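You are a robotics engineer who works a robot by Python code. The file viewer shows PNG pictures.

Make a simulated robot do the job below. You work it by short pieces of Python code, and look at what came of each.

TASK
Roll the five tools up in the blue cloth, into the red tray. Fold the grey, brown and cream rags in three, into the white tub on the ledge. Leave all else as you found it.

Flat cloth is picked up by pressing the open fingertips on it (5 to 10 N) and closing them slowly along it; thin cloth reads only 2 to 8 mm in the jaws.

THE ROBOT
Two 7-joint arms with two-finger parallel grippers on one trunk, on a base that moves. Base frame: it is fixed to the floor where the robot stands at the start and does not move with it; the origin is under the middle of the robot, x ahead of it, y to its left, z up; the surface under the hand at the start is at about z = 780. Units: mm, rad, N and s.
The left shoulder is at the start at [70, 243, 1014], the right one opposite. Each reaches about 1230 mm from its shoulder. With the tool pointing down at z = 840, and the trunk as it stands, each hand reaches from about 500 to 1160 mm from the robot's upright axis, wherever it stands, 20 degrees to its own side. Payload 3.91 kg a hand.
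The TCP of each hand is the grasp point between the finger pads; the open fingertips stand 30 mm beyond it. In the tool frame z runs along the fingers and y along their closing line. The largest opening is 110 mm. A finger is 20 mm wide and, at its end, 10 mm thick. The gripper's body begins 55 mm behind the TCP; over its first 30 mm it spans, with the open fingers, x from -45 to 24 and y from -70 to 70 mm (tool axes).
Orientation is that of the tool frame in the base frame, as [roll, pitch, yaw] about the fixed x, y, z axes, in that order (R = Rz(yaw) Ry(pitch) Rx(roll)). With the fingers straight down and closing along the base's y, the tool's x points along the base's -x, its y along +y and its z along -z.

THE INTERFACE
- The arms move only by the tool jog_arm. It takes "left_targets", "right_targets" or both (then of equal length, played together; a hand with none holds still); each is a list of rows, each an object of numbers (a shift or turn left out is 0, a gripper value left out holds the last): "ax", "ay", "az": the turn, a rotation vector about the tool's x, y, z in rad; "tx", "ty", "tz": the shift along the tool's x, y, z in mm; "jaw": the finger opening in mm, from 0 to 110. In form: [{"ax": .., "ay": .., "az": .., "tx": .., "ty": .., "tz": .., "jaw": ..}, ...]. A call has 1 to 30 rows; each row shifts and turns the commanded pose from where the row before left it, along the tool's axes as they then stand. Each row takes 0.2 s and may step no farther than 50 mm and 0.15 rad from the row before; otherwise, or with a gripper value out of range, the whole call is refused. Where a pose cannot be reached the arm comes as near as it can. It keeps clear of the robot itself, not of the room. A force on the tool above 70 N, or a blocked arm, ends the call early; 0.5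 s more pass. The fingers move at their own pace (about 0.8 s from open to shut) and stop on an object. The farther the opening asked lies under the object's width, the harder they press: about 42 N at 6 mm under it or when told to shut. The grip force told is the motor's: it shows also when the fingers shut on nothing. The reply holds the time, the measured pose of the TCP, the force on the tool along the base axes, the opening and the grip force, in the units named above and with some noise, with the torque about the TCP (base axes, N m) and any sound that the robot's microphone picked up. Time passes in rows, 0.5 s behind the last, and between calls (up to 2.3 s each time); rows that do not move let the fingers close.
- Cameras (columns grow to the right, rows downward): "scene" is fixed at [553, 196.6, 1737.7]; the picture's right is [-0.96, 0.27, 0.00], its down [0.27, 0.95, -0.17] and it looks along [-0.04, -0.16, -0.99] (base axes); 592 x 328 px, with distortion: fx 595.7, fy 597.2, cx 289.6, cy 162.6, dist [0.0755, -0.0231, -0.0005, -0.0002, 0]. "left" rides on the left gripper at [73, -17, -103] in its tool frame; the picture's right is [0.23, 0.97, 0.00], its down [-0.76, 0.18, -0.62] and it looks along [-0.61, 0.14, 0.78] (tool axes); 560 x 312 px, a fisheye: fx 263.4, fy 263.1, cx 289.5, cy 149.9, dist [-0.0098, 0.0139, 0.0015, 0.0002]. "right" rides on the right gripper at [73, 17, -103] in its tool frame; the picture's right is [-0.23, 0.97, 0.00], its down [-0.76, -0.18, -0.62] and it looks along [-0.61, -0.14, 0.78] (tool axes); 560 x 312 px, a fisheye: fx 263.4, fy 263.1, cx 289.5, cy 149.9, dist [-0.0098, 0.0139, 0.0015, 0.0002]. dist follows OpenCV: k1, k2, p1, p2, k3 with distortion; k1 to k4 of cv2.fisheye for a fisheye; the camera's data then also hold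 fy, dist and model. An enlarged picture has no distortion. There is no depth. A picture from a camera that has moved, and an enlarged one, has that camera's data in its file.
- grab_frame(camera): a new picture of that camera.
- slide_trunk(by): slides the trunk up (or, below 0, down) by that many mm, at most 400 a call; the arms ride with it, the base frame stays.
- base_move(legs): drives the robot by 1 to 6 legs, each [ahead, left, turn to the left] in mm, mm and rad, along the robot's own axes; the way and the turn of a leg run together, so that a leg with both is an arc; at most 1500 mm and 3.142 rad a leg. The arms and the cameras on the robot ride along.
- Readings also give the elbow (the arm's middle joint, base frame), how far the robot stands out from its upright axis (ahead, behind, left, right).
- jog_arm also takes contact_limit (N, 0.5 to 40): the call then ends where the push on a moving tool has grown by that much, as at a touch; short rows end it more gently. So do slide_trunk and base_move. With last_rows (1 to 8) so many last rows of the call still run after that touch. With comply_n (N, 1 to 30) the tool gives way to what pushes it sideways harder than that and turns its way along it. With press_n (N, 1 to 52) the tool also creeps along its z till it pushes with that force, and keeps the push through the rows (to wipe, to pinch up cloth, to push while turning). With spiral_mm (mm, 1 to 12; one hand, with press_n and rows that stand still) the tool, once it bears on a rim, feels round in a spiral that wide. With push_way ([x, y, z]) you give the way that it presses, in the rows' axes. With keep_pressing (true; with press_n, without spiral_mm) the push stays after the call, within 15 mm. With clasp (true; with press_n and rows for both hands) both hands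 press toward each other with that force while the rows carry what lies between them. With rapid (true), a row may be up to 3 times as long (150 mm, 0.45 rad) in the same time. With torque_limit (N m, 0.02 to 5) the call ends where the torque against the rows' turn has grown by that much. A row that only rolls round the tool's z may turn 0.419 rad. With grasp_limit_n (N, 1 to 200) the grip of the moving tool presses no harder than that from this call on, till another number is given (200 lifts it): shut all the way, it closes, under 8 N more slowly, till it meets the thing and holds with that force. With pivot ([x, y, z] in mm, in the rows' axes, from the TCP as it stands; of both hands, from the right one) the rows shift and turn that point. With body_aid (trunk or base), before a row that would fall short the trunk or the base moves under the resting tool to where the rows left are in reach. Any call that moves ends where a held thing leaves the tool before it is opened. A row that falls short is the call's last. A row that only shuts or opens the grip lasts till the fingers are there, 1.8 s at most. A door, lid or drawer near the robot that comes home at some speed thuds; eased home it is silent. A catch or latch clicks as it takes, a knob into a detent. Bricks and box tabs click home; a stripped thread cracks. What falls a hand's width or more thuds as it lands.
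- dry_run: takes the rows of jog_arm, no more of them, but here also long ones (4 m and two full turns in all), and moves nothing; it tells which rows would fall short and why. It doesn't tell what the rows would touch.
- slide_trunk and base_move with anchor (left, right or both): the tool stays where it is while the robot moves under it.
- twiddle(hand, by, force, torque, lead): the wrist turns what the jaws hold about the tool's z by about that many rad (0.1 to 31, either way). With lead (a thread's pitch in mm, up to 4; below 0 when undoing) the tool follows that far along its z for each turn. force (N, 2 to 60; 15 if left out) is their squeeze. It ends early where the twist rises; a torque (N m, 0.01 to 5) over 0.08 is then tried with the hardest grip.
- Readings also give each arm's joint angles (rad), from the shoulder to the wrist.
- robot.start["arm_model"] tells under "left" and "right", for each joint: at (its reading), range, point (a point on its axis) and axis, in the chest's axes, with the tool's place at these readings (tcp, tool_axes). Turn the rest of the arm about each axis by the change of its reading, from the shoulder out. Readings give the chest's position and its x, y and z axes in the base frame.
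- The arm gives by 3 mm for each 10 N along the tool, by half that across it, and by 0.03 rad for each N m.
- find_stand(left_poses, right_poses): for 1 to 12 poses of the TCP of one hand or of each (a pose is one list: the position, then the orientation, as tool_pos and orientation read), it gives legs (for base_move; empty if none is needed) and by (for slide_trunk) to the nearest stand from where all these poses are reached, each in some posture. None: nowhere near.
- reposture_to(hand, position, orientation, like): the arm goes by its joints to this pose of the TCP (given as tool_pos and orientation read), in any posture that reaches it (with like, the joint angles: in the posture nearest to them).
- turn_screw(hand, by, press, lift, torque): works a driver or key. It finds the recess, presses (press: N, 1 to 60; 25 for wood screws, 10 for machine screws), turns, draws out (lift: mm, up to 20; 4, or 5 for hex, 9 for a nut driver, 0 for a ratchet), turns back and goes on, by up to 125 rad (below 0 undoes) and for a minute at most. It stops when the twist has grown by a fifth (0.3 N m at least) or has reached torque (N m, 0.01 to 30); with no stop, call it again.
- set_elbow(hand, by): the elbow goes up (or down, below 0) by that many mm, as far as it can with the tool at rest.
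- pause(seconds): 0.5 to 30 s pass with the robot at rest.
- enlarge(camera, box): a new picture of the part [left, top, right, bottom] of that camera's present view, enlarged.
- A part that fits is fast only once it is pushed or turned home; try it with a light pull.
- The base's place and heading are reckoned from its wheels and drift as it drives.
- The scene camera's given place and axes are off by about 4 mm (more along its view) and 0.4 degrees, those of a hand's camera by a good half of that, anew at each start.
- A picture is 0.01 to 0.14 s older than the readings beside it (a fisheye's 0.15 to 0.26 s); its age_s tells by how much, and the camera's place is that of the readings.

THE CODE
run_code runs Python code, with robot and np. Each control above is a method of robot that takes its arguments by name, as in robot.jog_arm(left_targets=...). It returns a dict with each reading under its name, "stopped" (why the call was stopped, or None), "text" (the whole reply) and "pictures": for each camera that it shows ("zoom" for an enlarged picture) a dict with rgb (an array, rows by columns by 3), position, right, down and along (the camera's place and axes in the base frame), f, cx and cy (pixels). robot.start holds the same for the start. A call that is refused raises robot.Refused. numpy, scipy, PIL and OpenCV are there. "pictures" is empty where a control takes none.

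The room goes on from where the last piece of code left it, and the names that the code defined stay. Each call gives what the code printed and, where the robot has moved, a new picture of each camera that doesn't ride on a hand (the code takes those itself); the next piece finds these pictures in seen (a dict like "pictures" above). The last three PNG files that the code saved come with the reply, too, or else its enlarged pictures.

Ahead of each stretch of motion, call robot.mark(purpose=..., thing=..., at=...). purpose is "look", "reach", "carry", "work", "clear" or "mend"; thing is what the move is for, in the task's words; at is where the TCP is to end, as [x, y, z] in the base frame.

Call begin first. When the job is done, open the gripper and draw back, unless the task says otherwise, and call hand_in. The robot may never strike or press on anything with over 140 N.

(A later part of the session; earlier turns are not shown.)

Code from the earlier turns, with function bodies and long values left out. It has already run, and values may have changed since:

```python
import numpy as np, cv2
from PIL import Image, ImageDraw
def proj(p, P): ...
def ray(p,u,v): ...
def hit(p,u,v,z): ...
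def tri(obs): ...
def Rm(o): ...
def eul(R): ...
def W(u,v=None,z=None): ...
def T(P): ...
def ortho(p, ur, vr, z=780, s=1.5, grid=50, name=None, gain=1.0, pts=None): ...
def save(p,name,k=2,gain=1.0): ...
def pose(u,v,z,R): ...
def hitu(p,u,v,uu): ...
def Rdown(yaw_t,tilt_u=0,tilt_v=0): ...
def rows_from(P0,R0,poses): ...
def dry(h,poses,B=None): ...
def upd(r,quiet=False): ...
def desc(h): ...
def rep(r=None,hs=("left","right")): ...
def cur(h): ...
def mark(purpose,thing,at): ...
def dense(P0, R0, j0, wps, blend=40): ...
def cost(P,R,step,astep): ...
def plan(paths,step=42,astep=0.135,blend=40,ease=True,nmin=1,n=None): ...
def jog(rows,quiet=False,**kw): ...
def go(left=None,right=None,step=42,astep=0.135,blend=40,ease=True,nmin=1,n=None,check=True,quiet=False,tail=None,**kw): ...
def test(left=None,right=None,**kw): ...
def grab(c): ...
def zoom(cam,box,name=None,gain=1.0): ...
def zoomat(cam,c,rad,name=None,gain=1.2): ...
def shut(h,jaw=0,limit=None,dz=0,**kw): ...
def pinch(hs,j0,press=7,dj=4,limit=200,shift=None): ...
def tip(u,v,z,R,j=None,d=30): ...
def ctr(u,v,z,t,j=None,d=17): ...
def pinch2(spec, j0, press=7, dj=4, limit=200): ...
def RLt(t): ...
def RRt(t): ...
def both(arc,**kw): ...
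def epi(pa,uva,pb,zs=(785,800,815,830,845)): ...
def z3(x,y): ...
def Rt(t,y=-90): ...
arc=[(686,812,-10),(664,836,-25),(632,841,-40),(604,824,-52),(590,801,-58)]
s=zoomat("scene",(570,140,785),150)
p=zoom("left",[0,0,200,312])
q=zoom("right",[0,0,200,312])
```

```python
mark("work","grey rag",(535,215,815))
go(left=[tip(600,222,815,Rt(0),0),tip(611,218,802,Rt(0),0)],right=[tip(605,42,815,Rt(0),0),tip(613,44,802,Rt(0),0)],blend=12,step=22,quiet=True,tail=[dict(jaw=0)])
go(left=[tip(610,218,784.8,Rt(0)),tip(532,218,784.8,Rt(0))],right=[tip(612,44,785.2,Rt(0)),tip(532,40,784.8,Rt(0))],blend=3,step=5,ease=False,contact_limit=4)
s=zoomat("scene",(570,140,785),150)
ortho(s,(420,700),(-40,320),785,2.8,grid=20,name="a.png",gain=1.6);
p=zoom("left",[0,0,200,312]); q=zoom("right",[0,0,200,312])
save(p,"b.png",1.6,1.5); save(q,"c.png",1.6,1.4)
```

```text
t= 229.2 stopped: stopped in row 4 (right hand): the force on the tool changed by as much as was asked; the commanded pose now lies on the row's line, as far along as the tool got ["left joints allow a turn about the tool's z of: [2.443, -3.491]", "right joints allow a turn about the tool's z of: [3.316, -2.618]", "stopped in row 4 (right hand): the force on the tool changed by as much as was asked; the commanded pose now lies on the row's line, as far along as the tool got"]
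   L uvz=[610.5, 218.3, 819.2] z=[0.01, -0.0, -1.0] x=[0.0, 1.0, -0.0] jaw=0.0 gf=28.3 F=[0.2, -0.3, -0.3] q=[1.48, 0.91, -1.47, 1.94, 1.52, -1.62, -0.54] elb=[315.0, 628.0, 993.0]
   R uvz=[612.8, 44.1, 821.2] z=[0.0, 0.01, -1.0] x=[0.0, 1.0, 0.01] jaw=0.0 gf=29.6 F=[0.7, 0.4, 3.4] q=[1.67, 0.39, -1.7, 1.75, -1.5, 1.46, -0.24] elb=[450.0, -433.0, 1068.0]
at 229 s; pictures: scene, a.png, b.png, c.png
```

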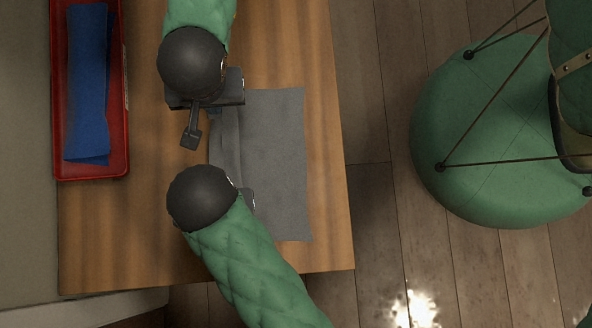

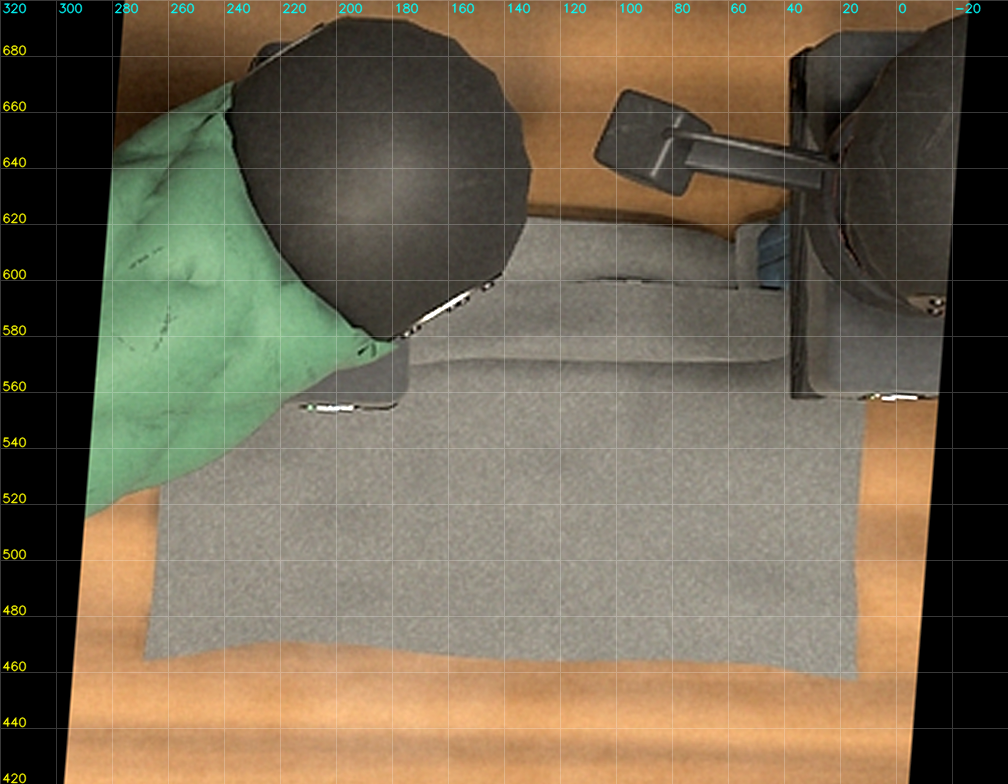

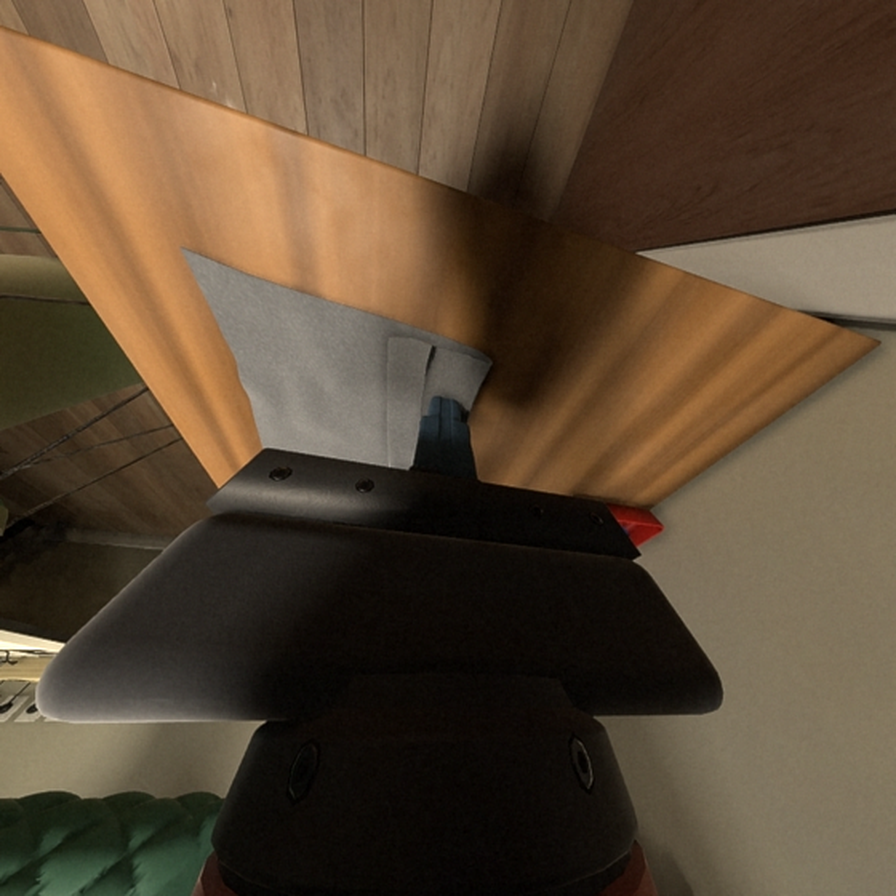

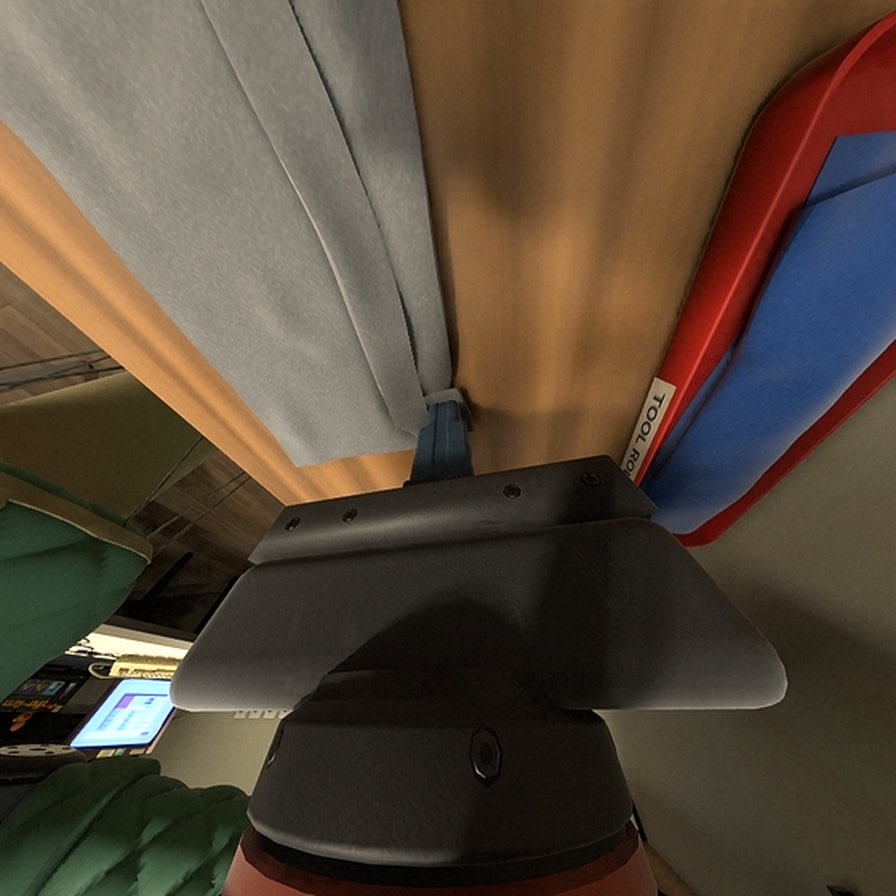

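```python
go(left=[tip(610,220,790,Rt(0)),tip(610,222,785.2,Rt(0))],right=[tip(612,50,800,Rt(0)),tip(611,72,798,Rt(0)),tip(610,74,786.5,Rt(0))],blend=6,step=7,ease=False,quiet=True)
rep()
go(left=[tip(596,222,784.8,Rt(0)),tip(530,222,784.8,Rt(0))],right=[tip(596,72,785.5,Rt(0)),tip(530,62,785,Rt(0))],blend=3,step=5,ease=False,contact_limit=4)
s=zoomat("scene",(570,140,785),150)
ortho(s,(420,700),(-40,320),785,2.8,grid=20,name="a.png",gain=1.6);
p=zoom("left",[0,0,200,312]); q=zoom("right",[0,0,200,312])
save(p,"b.png",1.6,1.5); save(q,"c.png",1.6,1.4)
```

```text
L uvz=[610.7, 222.1, 814.4] z=[-0.01, -0.0, -1.0] x=[-0.0, 1.0, -0.0] jaw=0.0 gf=28.8 F=[0.2, -0.3, 0.0] q=[1.48, 0.91, -1.47, 1.93, 1.52, -1.62, -0.53] elb=[313.0, 629.0, 991.0]
   R uvz=[610.8, 74.1, 814.2] z=[-0.0, -0.0, -1.0] x=[0.0, 1.0, -0.0] jaw=0.0 gf=29.3 F=[-0.1, 0.4, 0.7] q=[1.66, 0.33, -1.7, 1.72, -1.51, 1.46, -0.21] elb=[458.0, -405.0, 1065.0]
t= 234.8 stopped: None ["left joints allow a turn about the tool's z of: [2.443, -3.316]", "right joints allow a turn about the tool's z of: [3.491, -2.793]"]
   L uvz=[530.6, 222.3, 815.2] z=[0.0, 0.0, -1.0] x=[0.0, 1.0, 0.0] jaw=0.0 gf=29.0 F=[0.4, -0.4, -0.1] q=[1.46, 0.99, -1.46, 2.12, 1.52, -1.62, -0.43] elb=[280.0, 658.0, 991.0]
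   R uvz=[529.8, 61.8, 816.4] z=[-0.0, -0.0, -1.0] x=[0.0, 1.0, -0.0] jaw=0.0 gf=29.6 F=[-0.1, 0.5, 0.3] q=[1.67, 0.39, -1.7, 1.92, -1.52, 1.46, -0.07] elb=[450.0, -433.0, 1068.0]
at 235 s; pictures: scene, a.png, b.png, c.png
```

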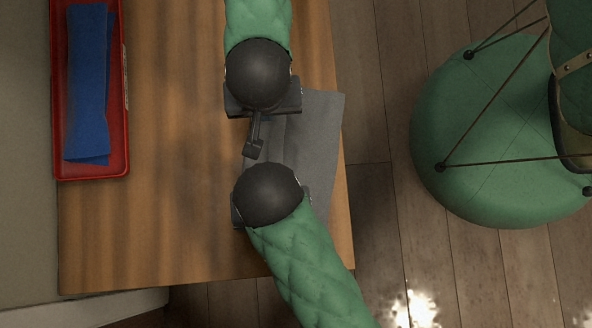

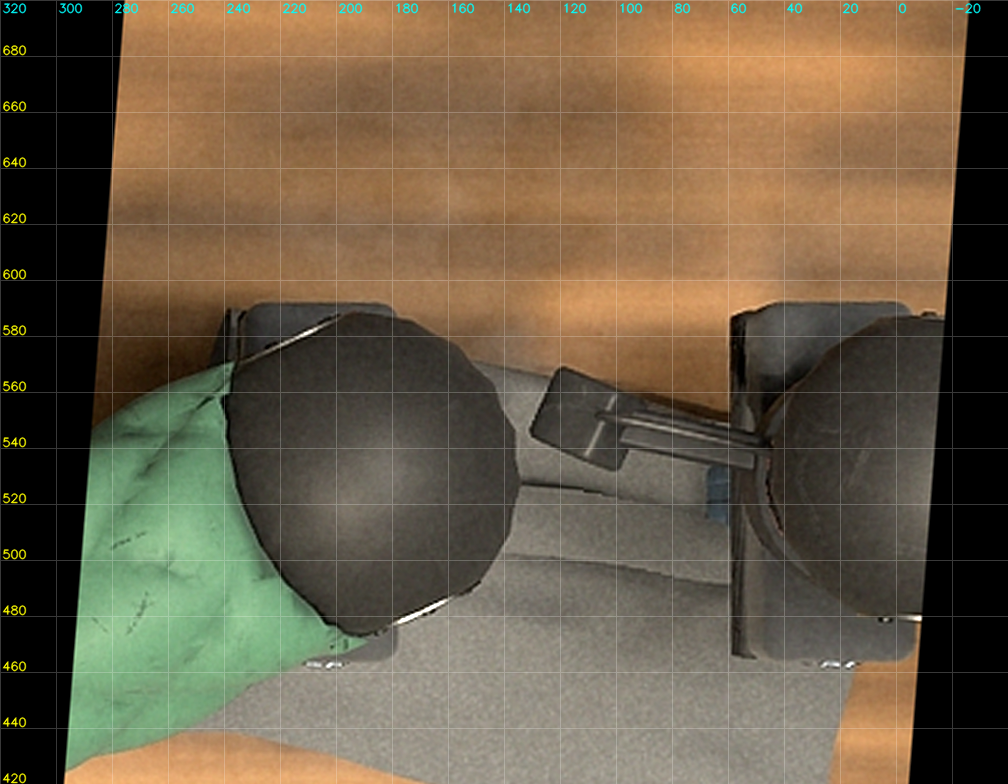

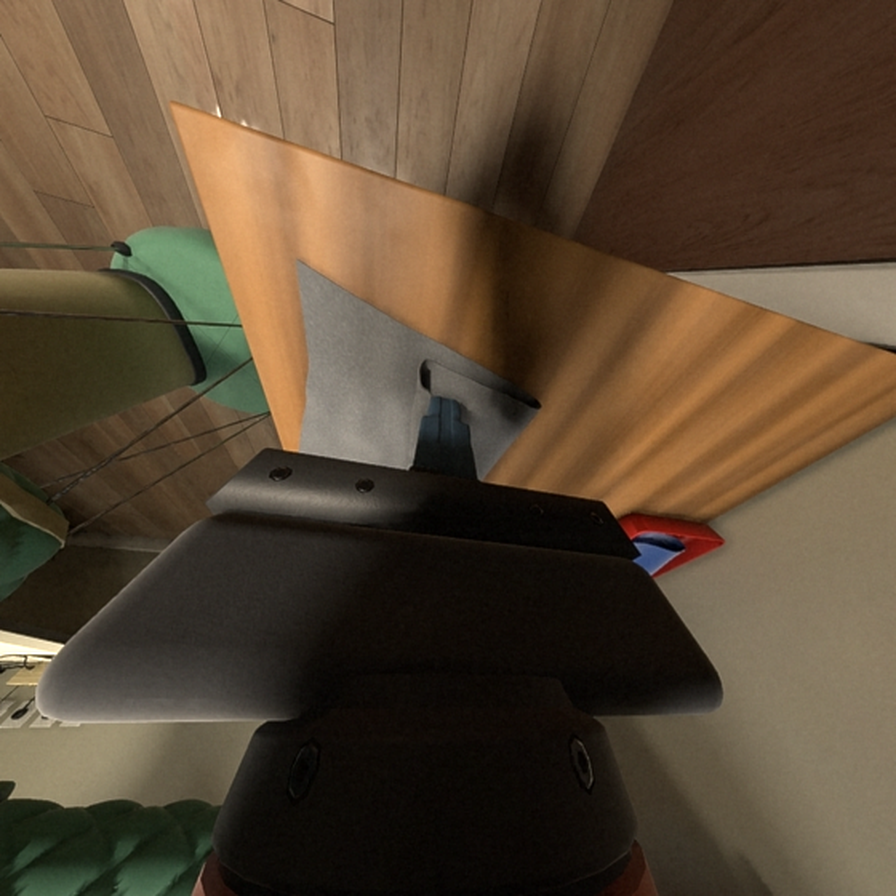

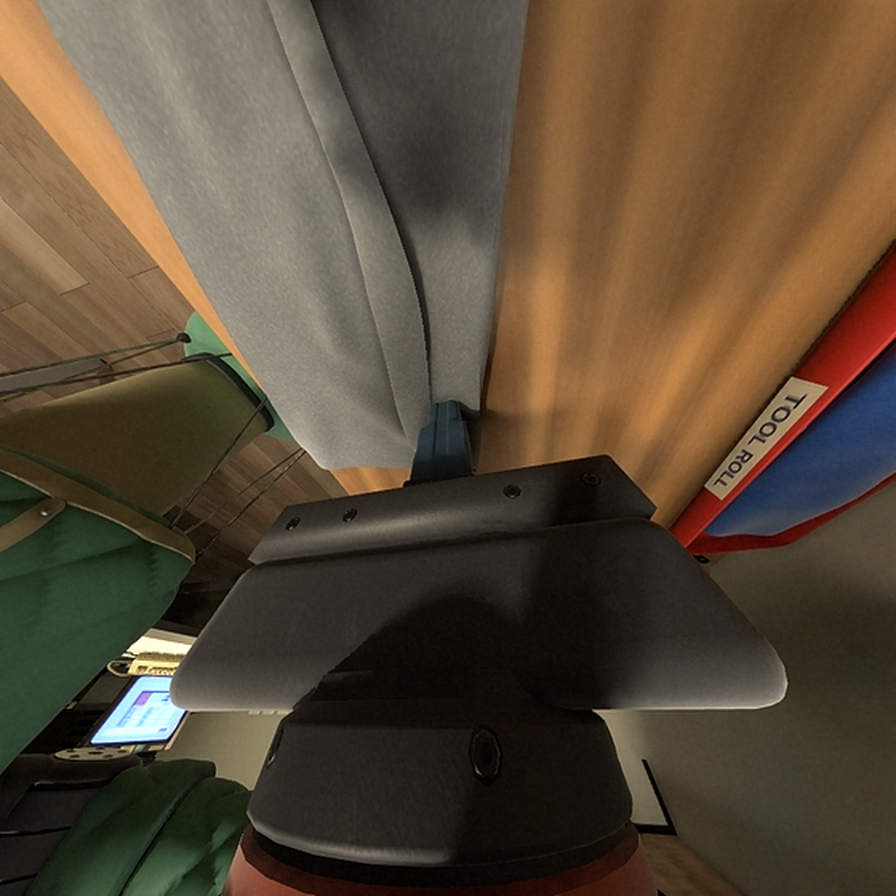

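```python
mark("reach","grey rag",(515,235,812))
go(left=[tip(530,222,806,Rt(0),12),tip(520,240,822,Rt(0,-100),30)],right=[tip(530,62,808,Rt(0),12),tip(482,22,822,Rt(0,-100),30)],blend=10,step=16)
s=zoomat("scene",(500,140,785),150)
ortho(s,(370,640),(-40,320),783,2.8,grid=20,name="a.png",gain=1.6);
p=zoom("left",[0,0,200,312]); q=zoom("right",[0,0,200,312])
a=ortho(p,(380,620),(170,300),782,3.5,grid=10,gain=1.5); b=ortho(q,(380,620),(-30,110),782,3.5,grid=10,gain=1.5)
Image.fromarray(np.hstack([a,b])).save("b.png"); save(q,"c.png",1.6,1.4)
```

```text
t= 236.9 stopped: None ["left joints allow a turn about the tool's z of: [2.269, -3.491]", "right joints allow a turn about the tool's z of: [2.793, -3.142]"]
   L uvz=[520.7, 239.9, 851.7] z=[-0.0, -0.0, -1.0] x=[0.18, 0.98, -0.0] jaw=31.0 gf=0.1 F=[0.3, -0.5, -0.2] q=[1.5, 1.03, -1.42, 2.14, 1.58, -1.66, -0.62] elb=[263.0, 671.0, 998.0]
   R uvz=[481.7, 21.3, 851.7] z=[-0.0, 0.0, -1.0] x=[0.18, 0.98, -0.0] jaw=29.0 gf=0.0 F=[-0.3, 0.5, 0.2] q=[1.72, 0.48, -1.66, 2.06, -1.47, 1.49, 0.16] elb=[428.0, -479.0, 1084.0]
at 237 s; pictures: scene, a.png, b.png, c.png
```

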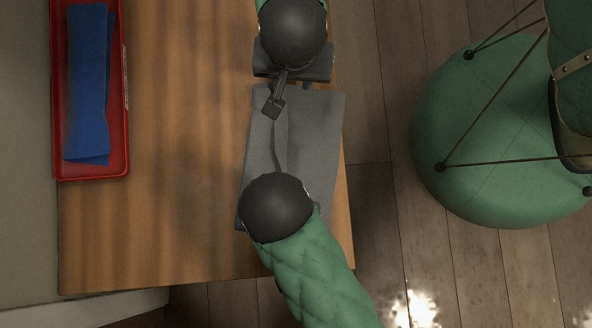

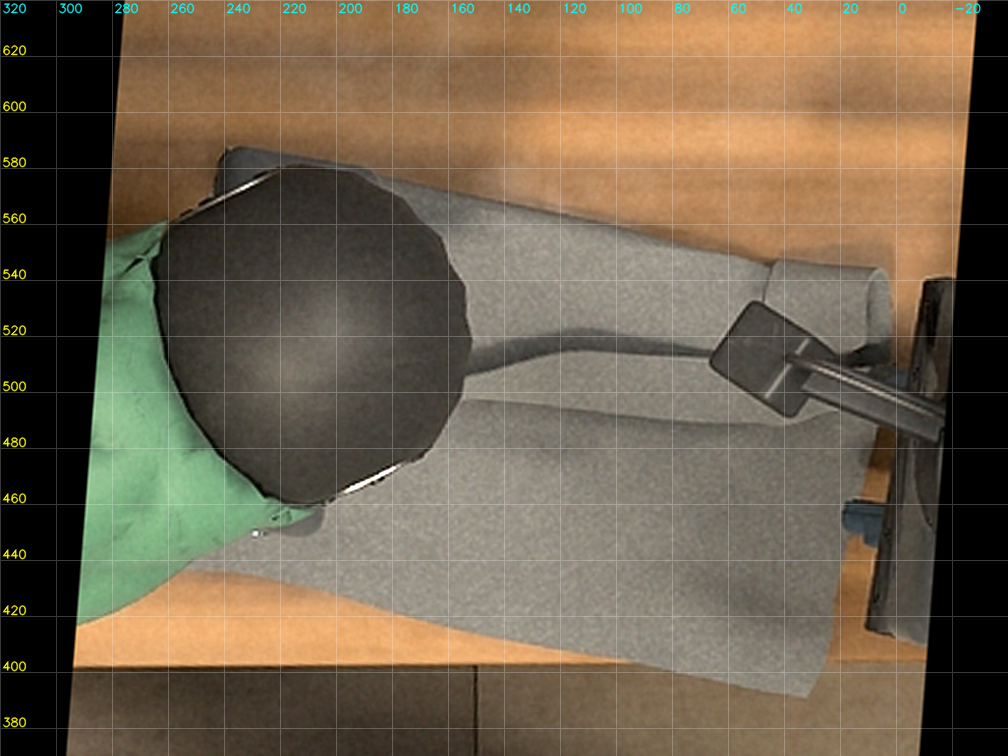

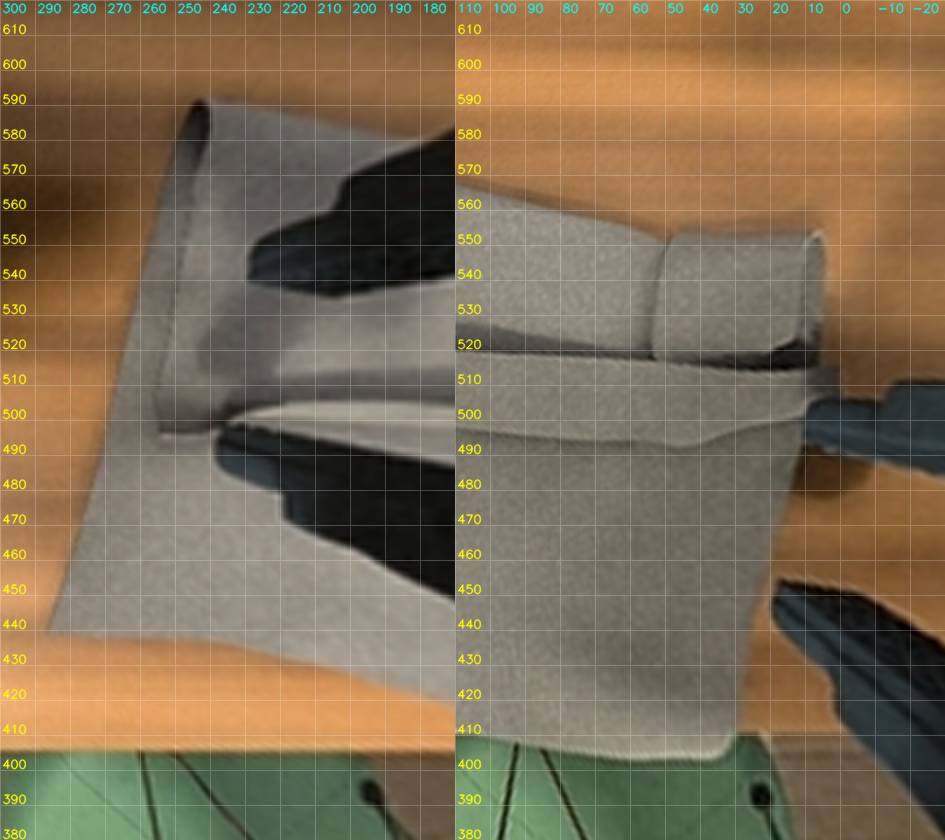

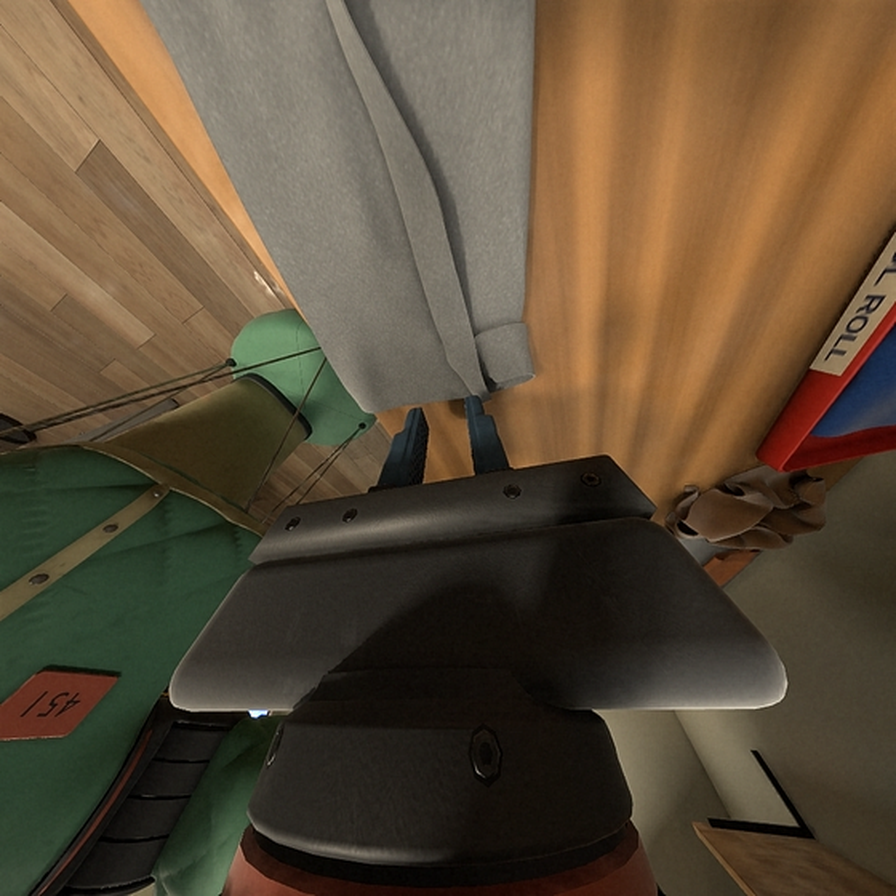

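```python
mark("mend","grey rag",(458,265,812))
go(left=[tip(462,265,812,Rt(0,-99),28),tip(458,265.5,783,Rt(0,-99),28)],right=[tip(428,42,812,Rt(0,-97),28),tip(424,43,783,Rt(0,-97),28)],step=14,blend=12,quiet=True)
pinch2({"left":0,"right":0},28)
p=zoom("left",[200,20,380,190],"a.png",1.6)
q=zoom("right",[200,20,380,190],"b.png",1.4)
```

```text
t= 246.9 stopped: None ["left joints allow a turn about the tool's z of: [2.269, -3.491]", "right joints allow a turn about the tool's z of: [2.793, -3.142]"]
   L uvz=[457.7, 265.2, 811.8] z=[0.01, 0.0, -1.0] x=[0.15, 0.99, 0.0] jaw=2.8 gf=5.3 F=[0.2, -3.2, 5.9] q=[1.46, 1.14, -1.46, 2.28, 1.53, -1.61, -0.57] elb=[210.0, 703.0, 989.0]
   R uvz=[424.3, 44.4, 812.1] z=[-0.0, 0.0, -1.0] x=[0.12, 0.99, 0.0] jaw=2.6 gf=8.1 F=[-0.3, 0.9, 6.7] q=[1.69, 0.43, -1.7, 2.15, -1.53, 1.44, 0.24] elb=[441.0, -455.0, 1066.0]
at 247 s; pictures: scene, a.png, b.png
```

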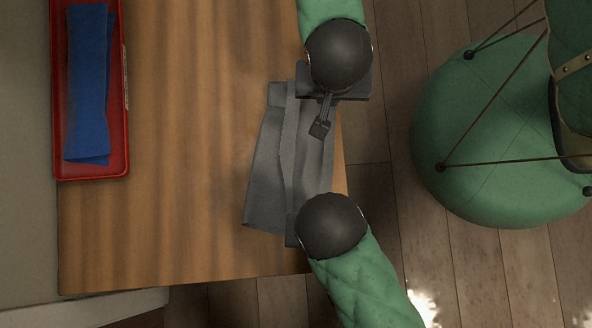

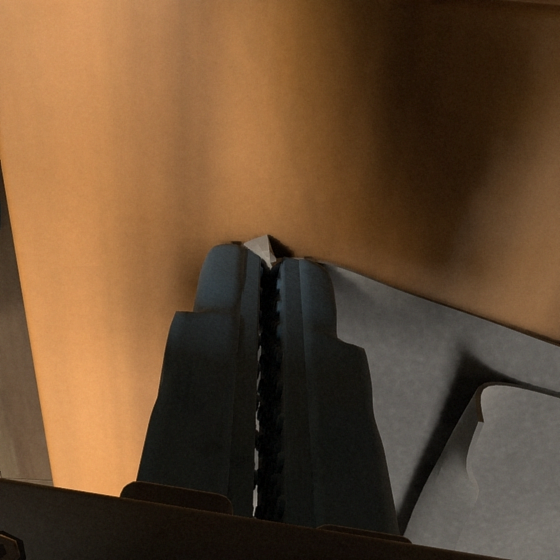

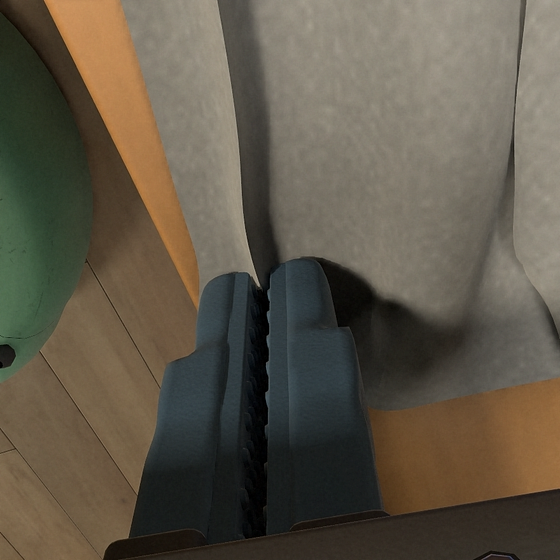

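```python
mark("mend","grey rag",tip(660,284,1035,Rt(-38))[0])
Lp=[tip(470,268,815,Rt(-4,-97)),tip(545,280,905,Rt(-20,-91)),tip(630,284,1000,Rt(-34)),tip(660,284,1035,Rt(-38))]
Rp=[tip(445,47,815,Rt(-4,-96)),tip(541,58.5,905,Rt(-20,-91)),tip(630,62,1000,Rt(-34)),tip(660,62,1035,Rt(-38))]
go(left=Lp,right=Rp,blend=40,step=26,tail=[dict(),dict()])
p=zoom("left",[0,0,200,312]); q=zoom("right",[0,0,200,312])
save(p,"a.png",1.6,1.5); save(q,"b.png",1.6,1.4)
s=zoomat("scene",(660,170,900),150,"c.png",1.6)
```

```text
t= 250.5 stopped: None ["left joints allow a turn about the tool's z of: [2.443, -3.665]", "right joints allow a turn about the tool's z of: [3.316, -2.967]"]
   L uvz=[642.8, 284.1, 1055.1] z=[0.61, -0.0, -0.79] x=[0.01, 1.0, 0.0] jaw=1.6 gf=41.6 F=[0.0, -1.2, -0.7] q=[1.67, 1.05, -1.29, 2.05, 1.22, -1.52, -0.59] elb=[251.0, 677.0, 1056.0]
   R uvz=[640.6, 61.2, 1056.8] z=[0.62, 0.0, -0.79] x=[0.0, 1.0, 0.0] jaw=2.6 gf=7.6 F=[-0.6, 1.4, -0.4] q=[1.97, 0.39, -1.64, 1.86, -1.87, 1.47, -0.08] elb=[412.0, -433.0, 1211.0]
at 252 s; pictures: scene, a.png, b.png, c.png
```

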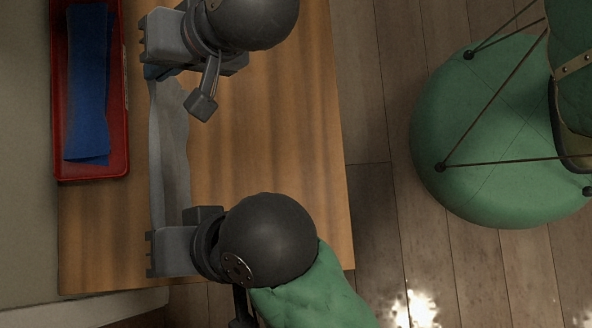

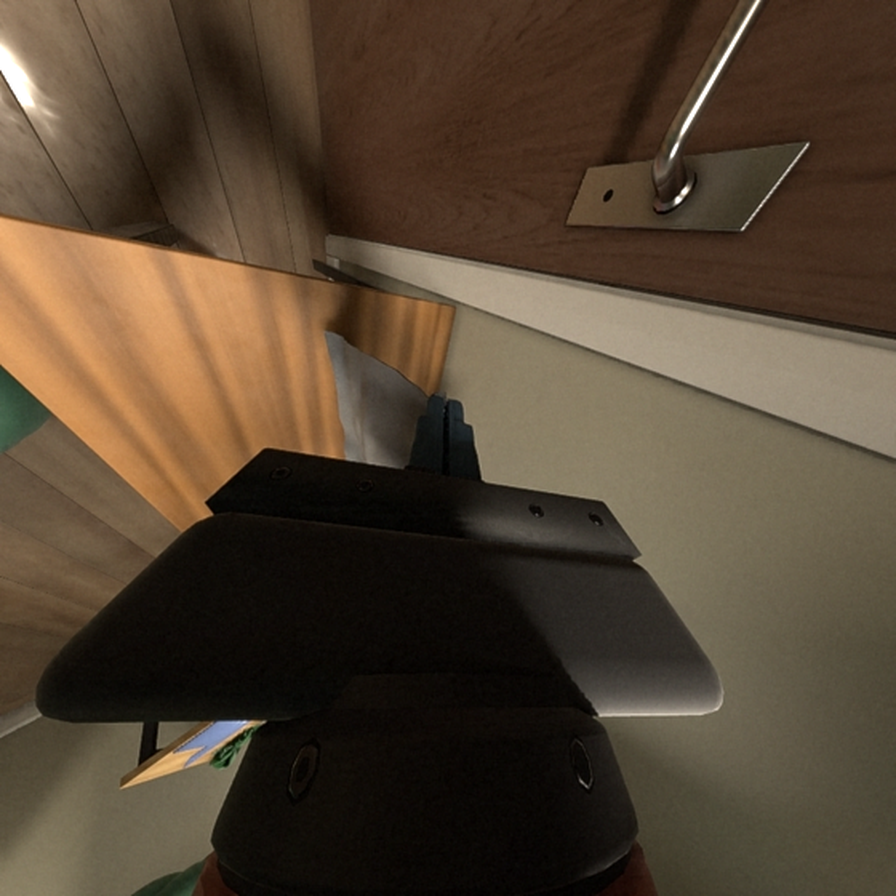

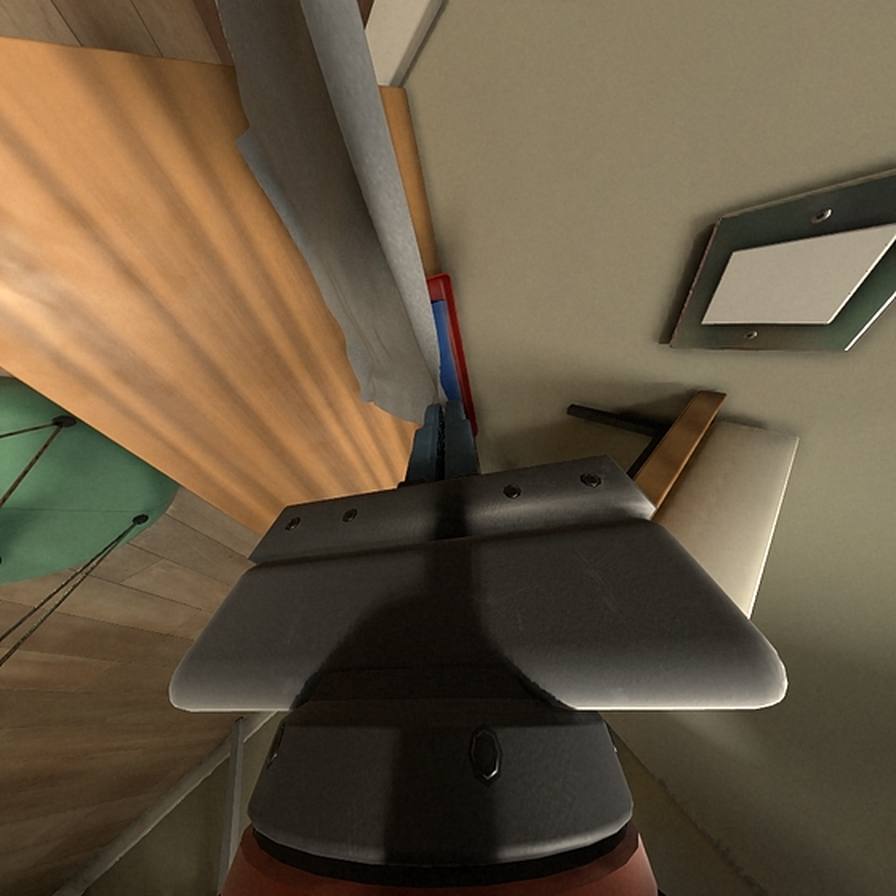

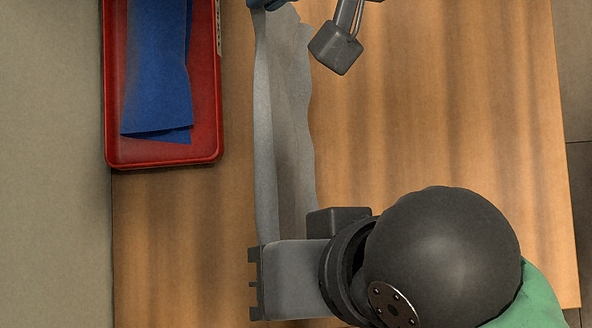

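```python
arc=[(690,1008,-38),(648,984,-36),(560,896,-28),(474,808,-14),(446,789,-4)]
go(left=[tip(u,283.5,z,Rt(t)) for u,z,t in arc],right=[tip(u+4,62.5,z,Rt(t)) for u,z,t in arc],blend=16,step=20)
s=zoomat("scene",(560,170,785),170)
ortho(s,(400,740),(0,340),783,2.6,grid=20,name="a.png",gain=1.6);
p=zoom("left",[0,0,200,312]); q=zoom("right",[0,0,200,312])
save(p,"b.png",1.6,1.5); save(q,"c.png",1.6,1.4)
```

```text
t= 256.9 stopped: None ["left joints allow a turn about the tool's z of: [2.443, -3.316]", "right joints allow a turn about the tool's z of: [2.793, -2.967]"]
   L uvz=[442.9, 282.2, 819.0] z=[0.06, 0.0, -1.0] x=[-0.0, 1.0, 0.0] jaw=1.6 gf=41.5 F=[0.4, -0.7, 0.0] q=[1.45, 1.2, -1.43, 2.34, 1.49, -1.59, -0.42] elb=[182.0, 718.0, 992.0]
   R uvz=[447.2, 62.4, 818.6] z=[0.07, -0.0, -1.0] x=[0.0, 1.0, -0.0] jaw=2.6 gf=7.7 F=[-0.4, 0.9, 1.0] q=[1.7, 0.39, -1.7, 2.11, -1.59, 1.45, 0.13] elb=[447.0, -436.0, 1074.0]
at 257 s; pictures: scene, a.png, b.png, c.png
```

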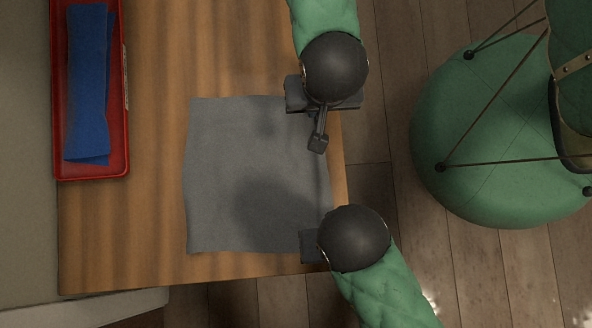

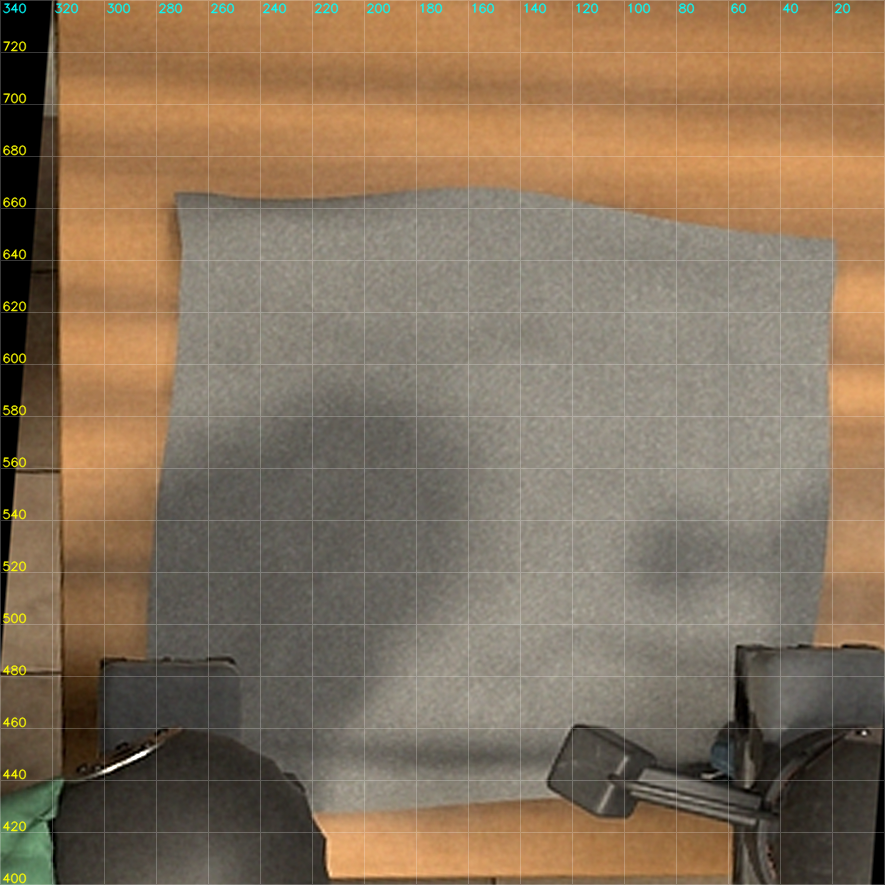

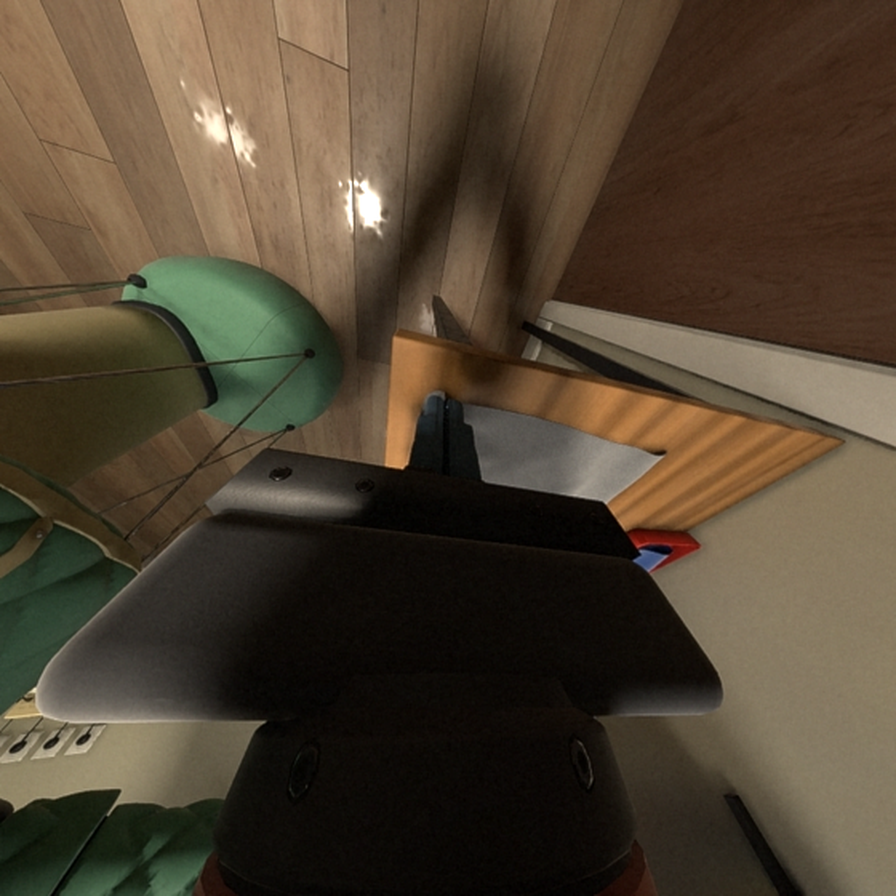

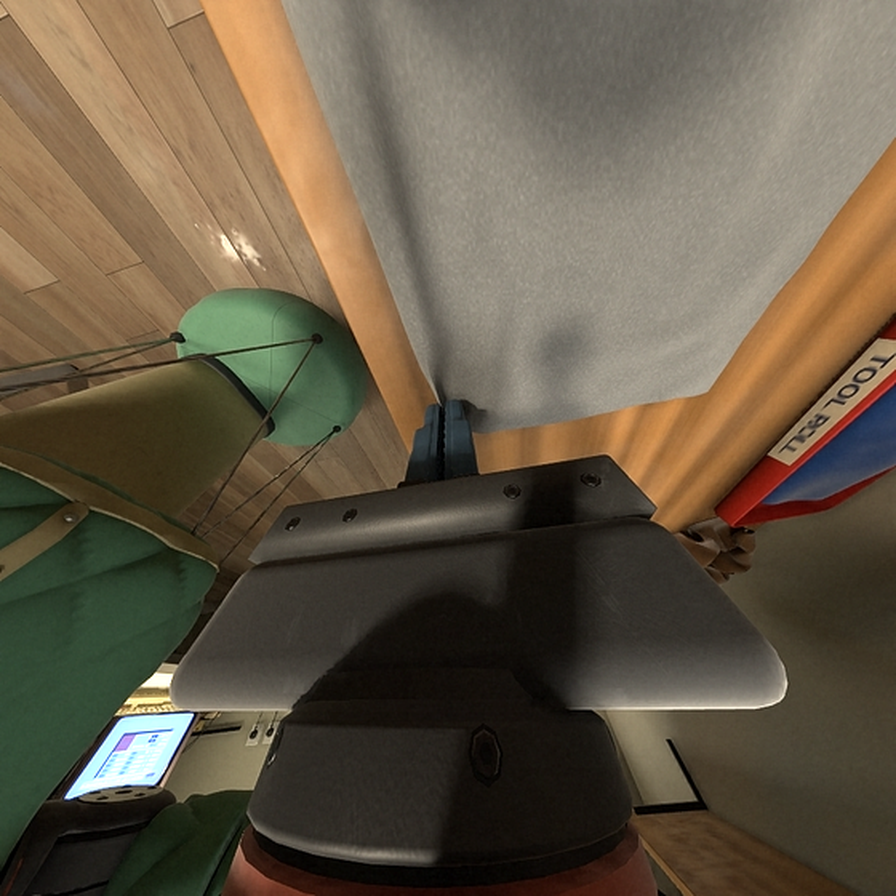

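```python
mark("clear","grey rag",(445,282,835))
go(left=[tip(445,282,782.3,Rt(0))],right=[tip(448,62.5,782.6,Rt(0))],step=4,ease=False,quiet=True,tail=[dict(jaw=28)])
mark("reach","grey rag",(505,268,812))
go(left=[tip(448,281,812,Rt(0),28),tip(504,268,822,Rt(0,-93),28)],right=[tip(450,60,812,Rt(0),28),tip(500,42,822,Rt(0,-93),28)],step=16,blend=12)
s=zoomat("scene",(560,170,785),170)
ortho(s,(400,700),(0,340),782,2.6,grid=20,name="a.png",gain=1.6);
p=zoom("left",[0,0,200,312]); q=zoom("right",[0,0,200,312])
a=ortho(p,(400,700),(200,320),782,3.2,grid=10,gain=1.5); b=ortho(q,(400,700),(0,130),782,3.2,grid=10,gain=1.5)
Image.fromarray(np.hstack([a,b])).save("b.png")
```

```text
t= 264.2 stopped: None ["left joints allow a turn about the tool's z of: [2.443, -3.491]", "right joints allow a turn about the tool's z of: [2.967, -2.967]"]
   L uvz=[503.9, 268.4, 851.9] z=[-0.0, -0.0, -1.0] x=[0.05, 1.0, -0.0] jaw=28.4 gf=0.0 F=[-0.0, -0.4, -0.2] q=[1.52, 1.1, -1.44, 2.18, 1.6, -1.65, -0.53] elb=[232.0, 691.0, 1005.0]
   R uvz=[499.4, 42.4, 851.7] z=[0.0, -0.01, -1.0] x=[0.05, 1.0, -0.01] jaw=27.6 gf=0.1 F=[-0.2, 0.6, -0.1] q=[1.72, 0.43, -1.66, 2.0, -1.47, 1.49, 0.03] elb=[439.0, -455.0, 1084.0]
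at 264 s; pictures: scene, a.png, b.png
```

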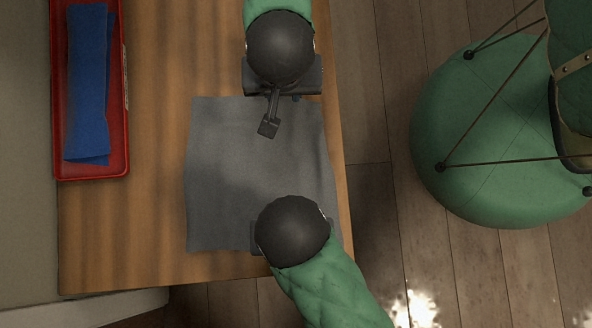

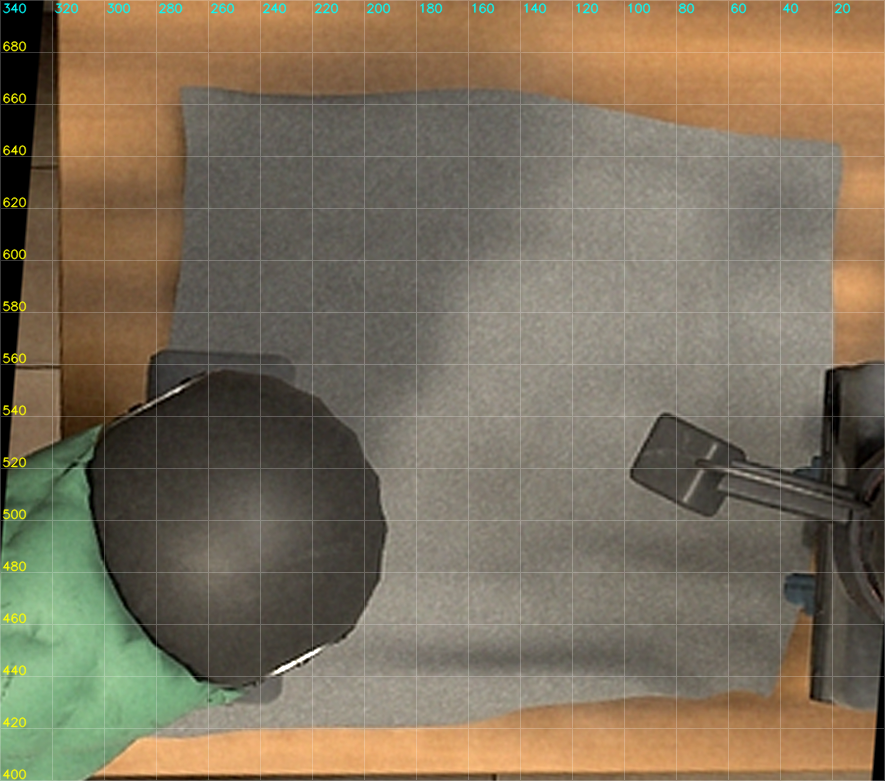

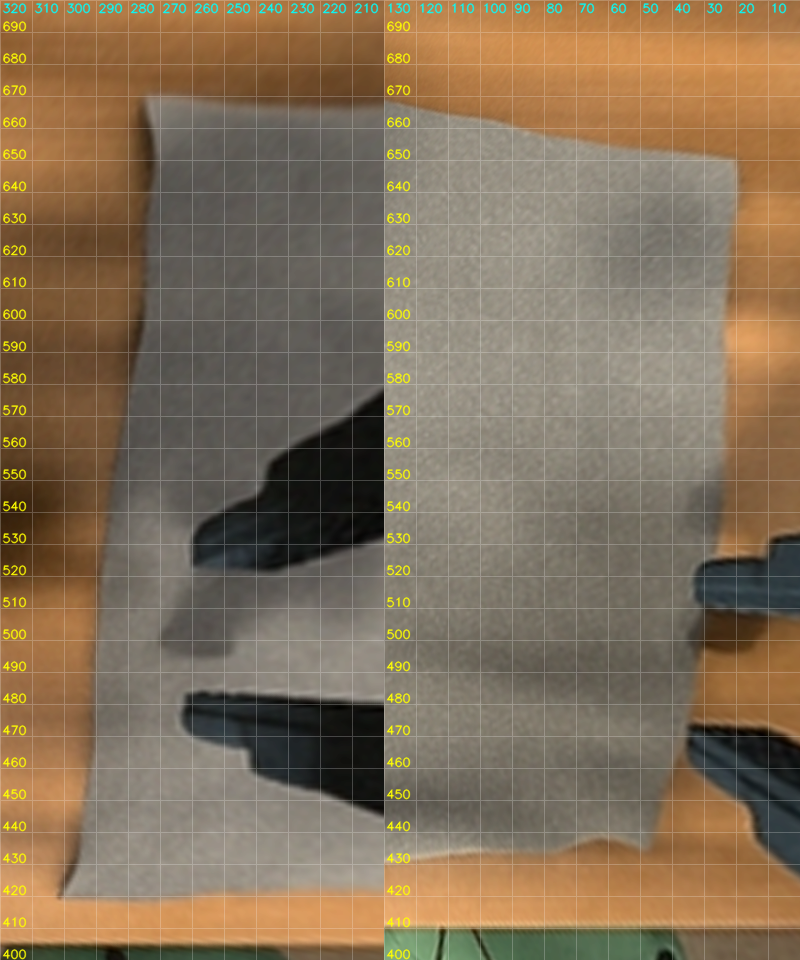

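```python
a=zoomat("right",(445,70,782),60,"a.png",1.5)
b=zoomat("right",(635,50,782),70,"b.png",1.5)
c=zoomat("scene",(540,70,782),85,"c.png",1.7)
```

```text
at 264 s; pictures: a.png, b.png, c.png
```

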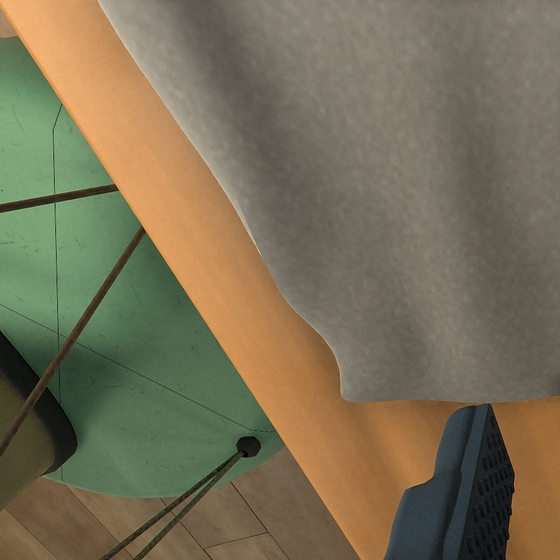

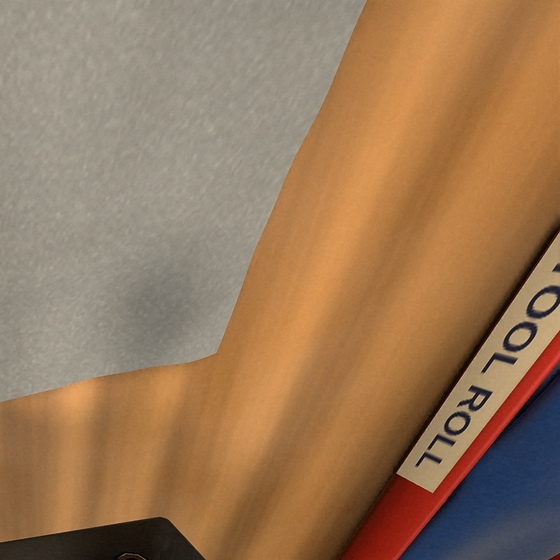

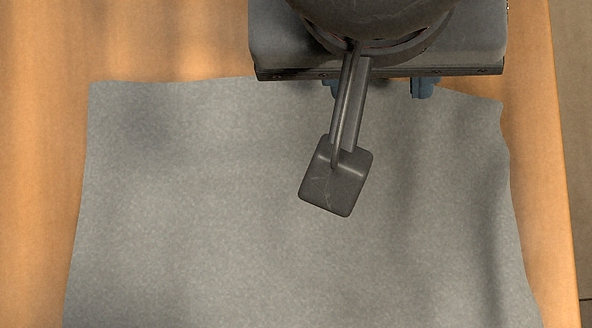

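```python
mark("reach","grey rag",(591,263,812))
go(left=[tip(588,263,812,Rt(0,-94),30),tip(591.5,263,783,Rt(0,-94),30)],right=[tip(572,39,812,Rt(0,-94),30),tip(575.5,39,783,Rt(0,-94),30)],step=16,blend=14,quiet=True)
pinch2({"left":0,"right":0},30,dj=4.5)
p=zoom("left",[200,20,380,190],"a.png",1.6)
q=zoom("right",[200,20,380,190],"b.png",1.4)
s=zoomat("scene",(560,170,785),170)
ortho(s,(400,700),(0,340),782,2.6,grid=20,name="c.png",gain=1.6);
```

```text
t= 274.4 stopped: None ["left joints allow a turn about the tool's z of: [2.269, -3.665]", "right joints allow a turn about the tool's z of: [3.142, -2.793]"]
   L uvz=[592.0, 262.1, 811.8] z=[0.0, -0.0, -1.0] x=[0.07, 1.0, -0.0] jaw=2.4 gf=9.8 F=[-0.8, -0.2, 8.1] q=[1.46, 0.99, -1.44, 1.98, 1.52, -1.62, -0.65] elb=[279.0, 658.0, 982.0]
   R uvz=[575.9, 39.1, 812.0] z=[0.0, -0.0, -1.0] x=[0.07, 1.0, 0.0] jaw=2.8 gf=9.2 F=[0.4, 0.6, 5.7] q=[1.67, 0.41, -1.7, 1.83, -1.52, 1.46, -0.1] elb=[445.0, -446.0, 1059.0]
at 274 s; pictures: scene, a.png, b.png, c.png
```

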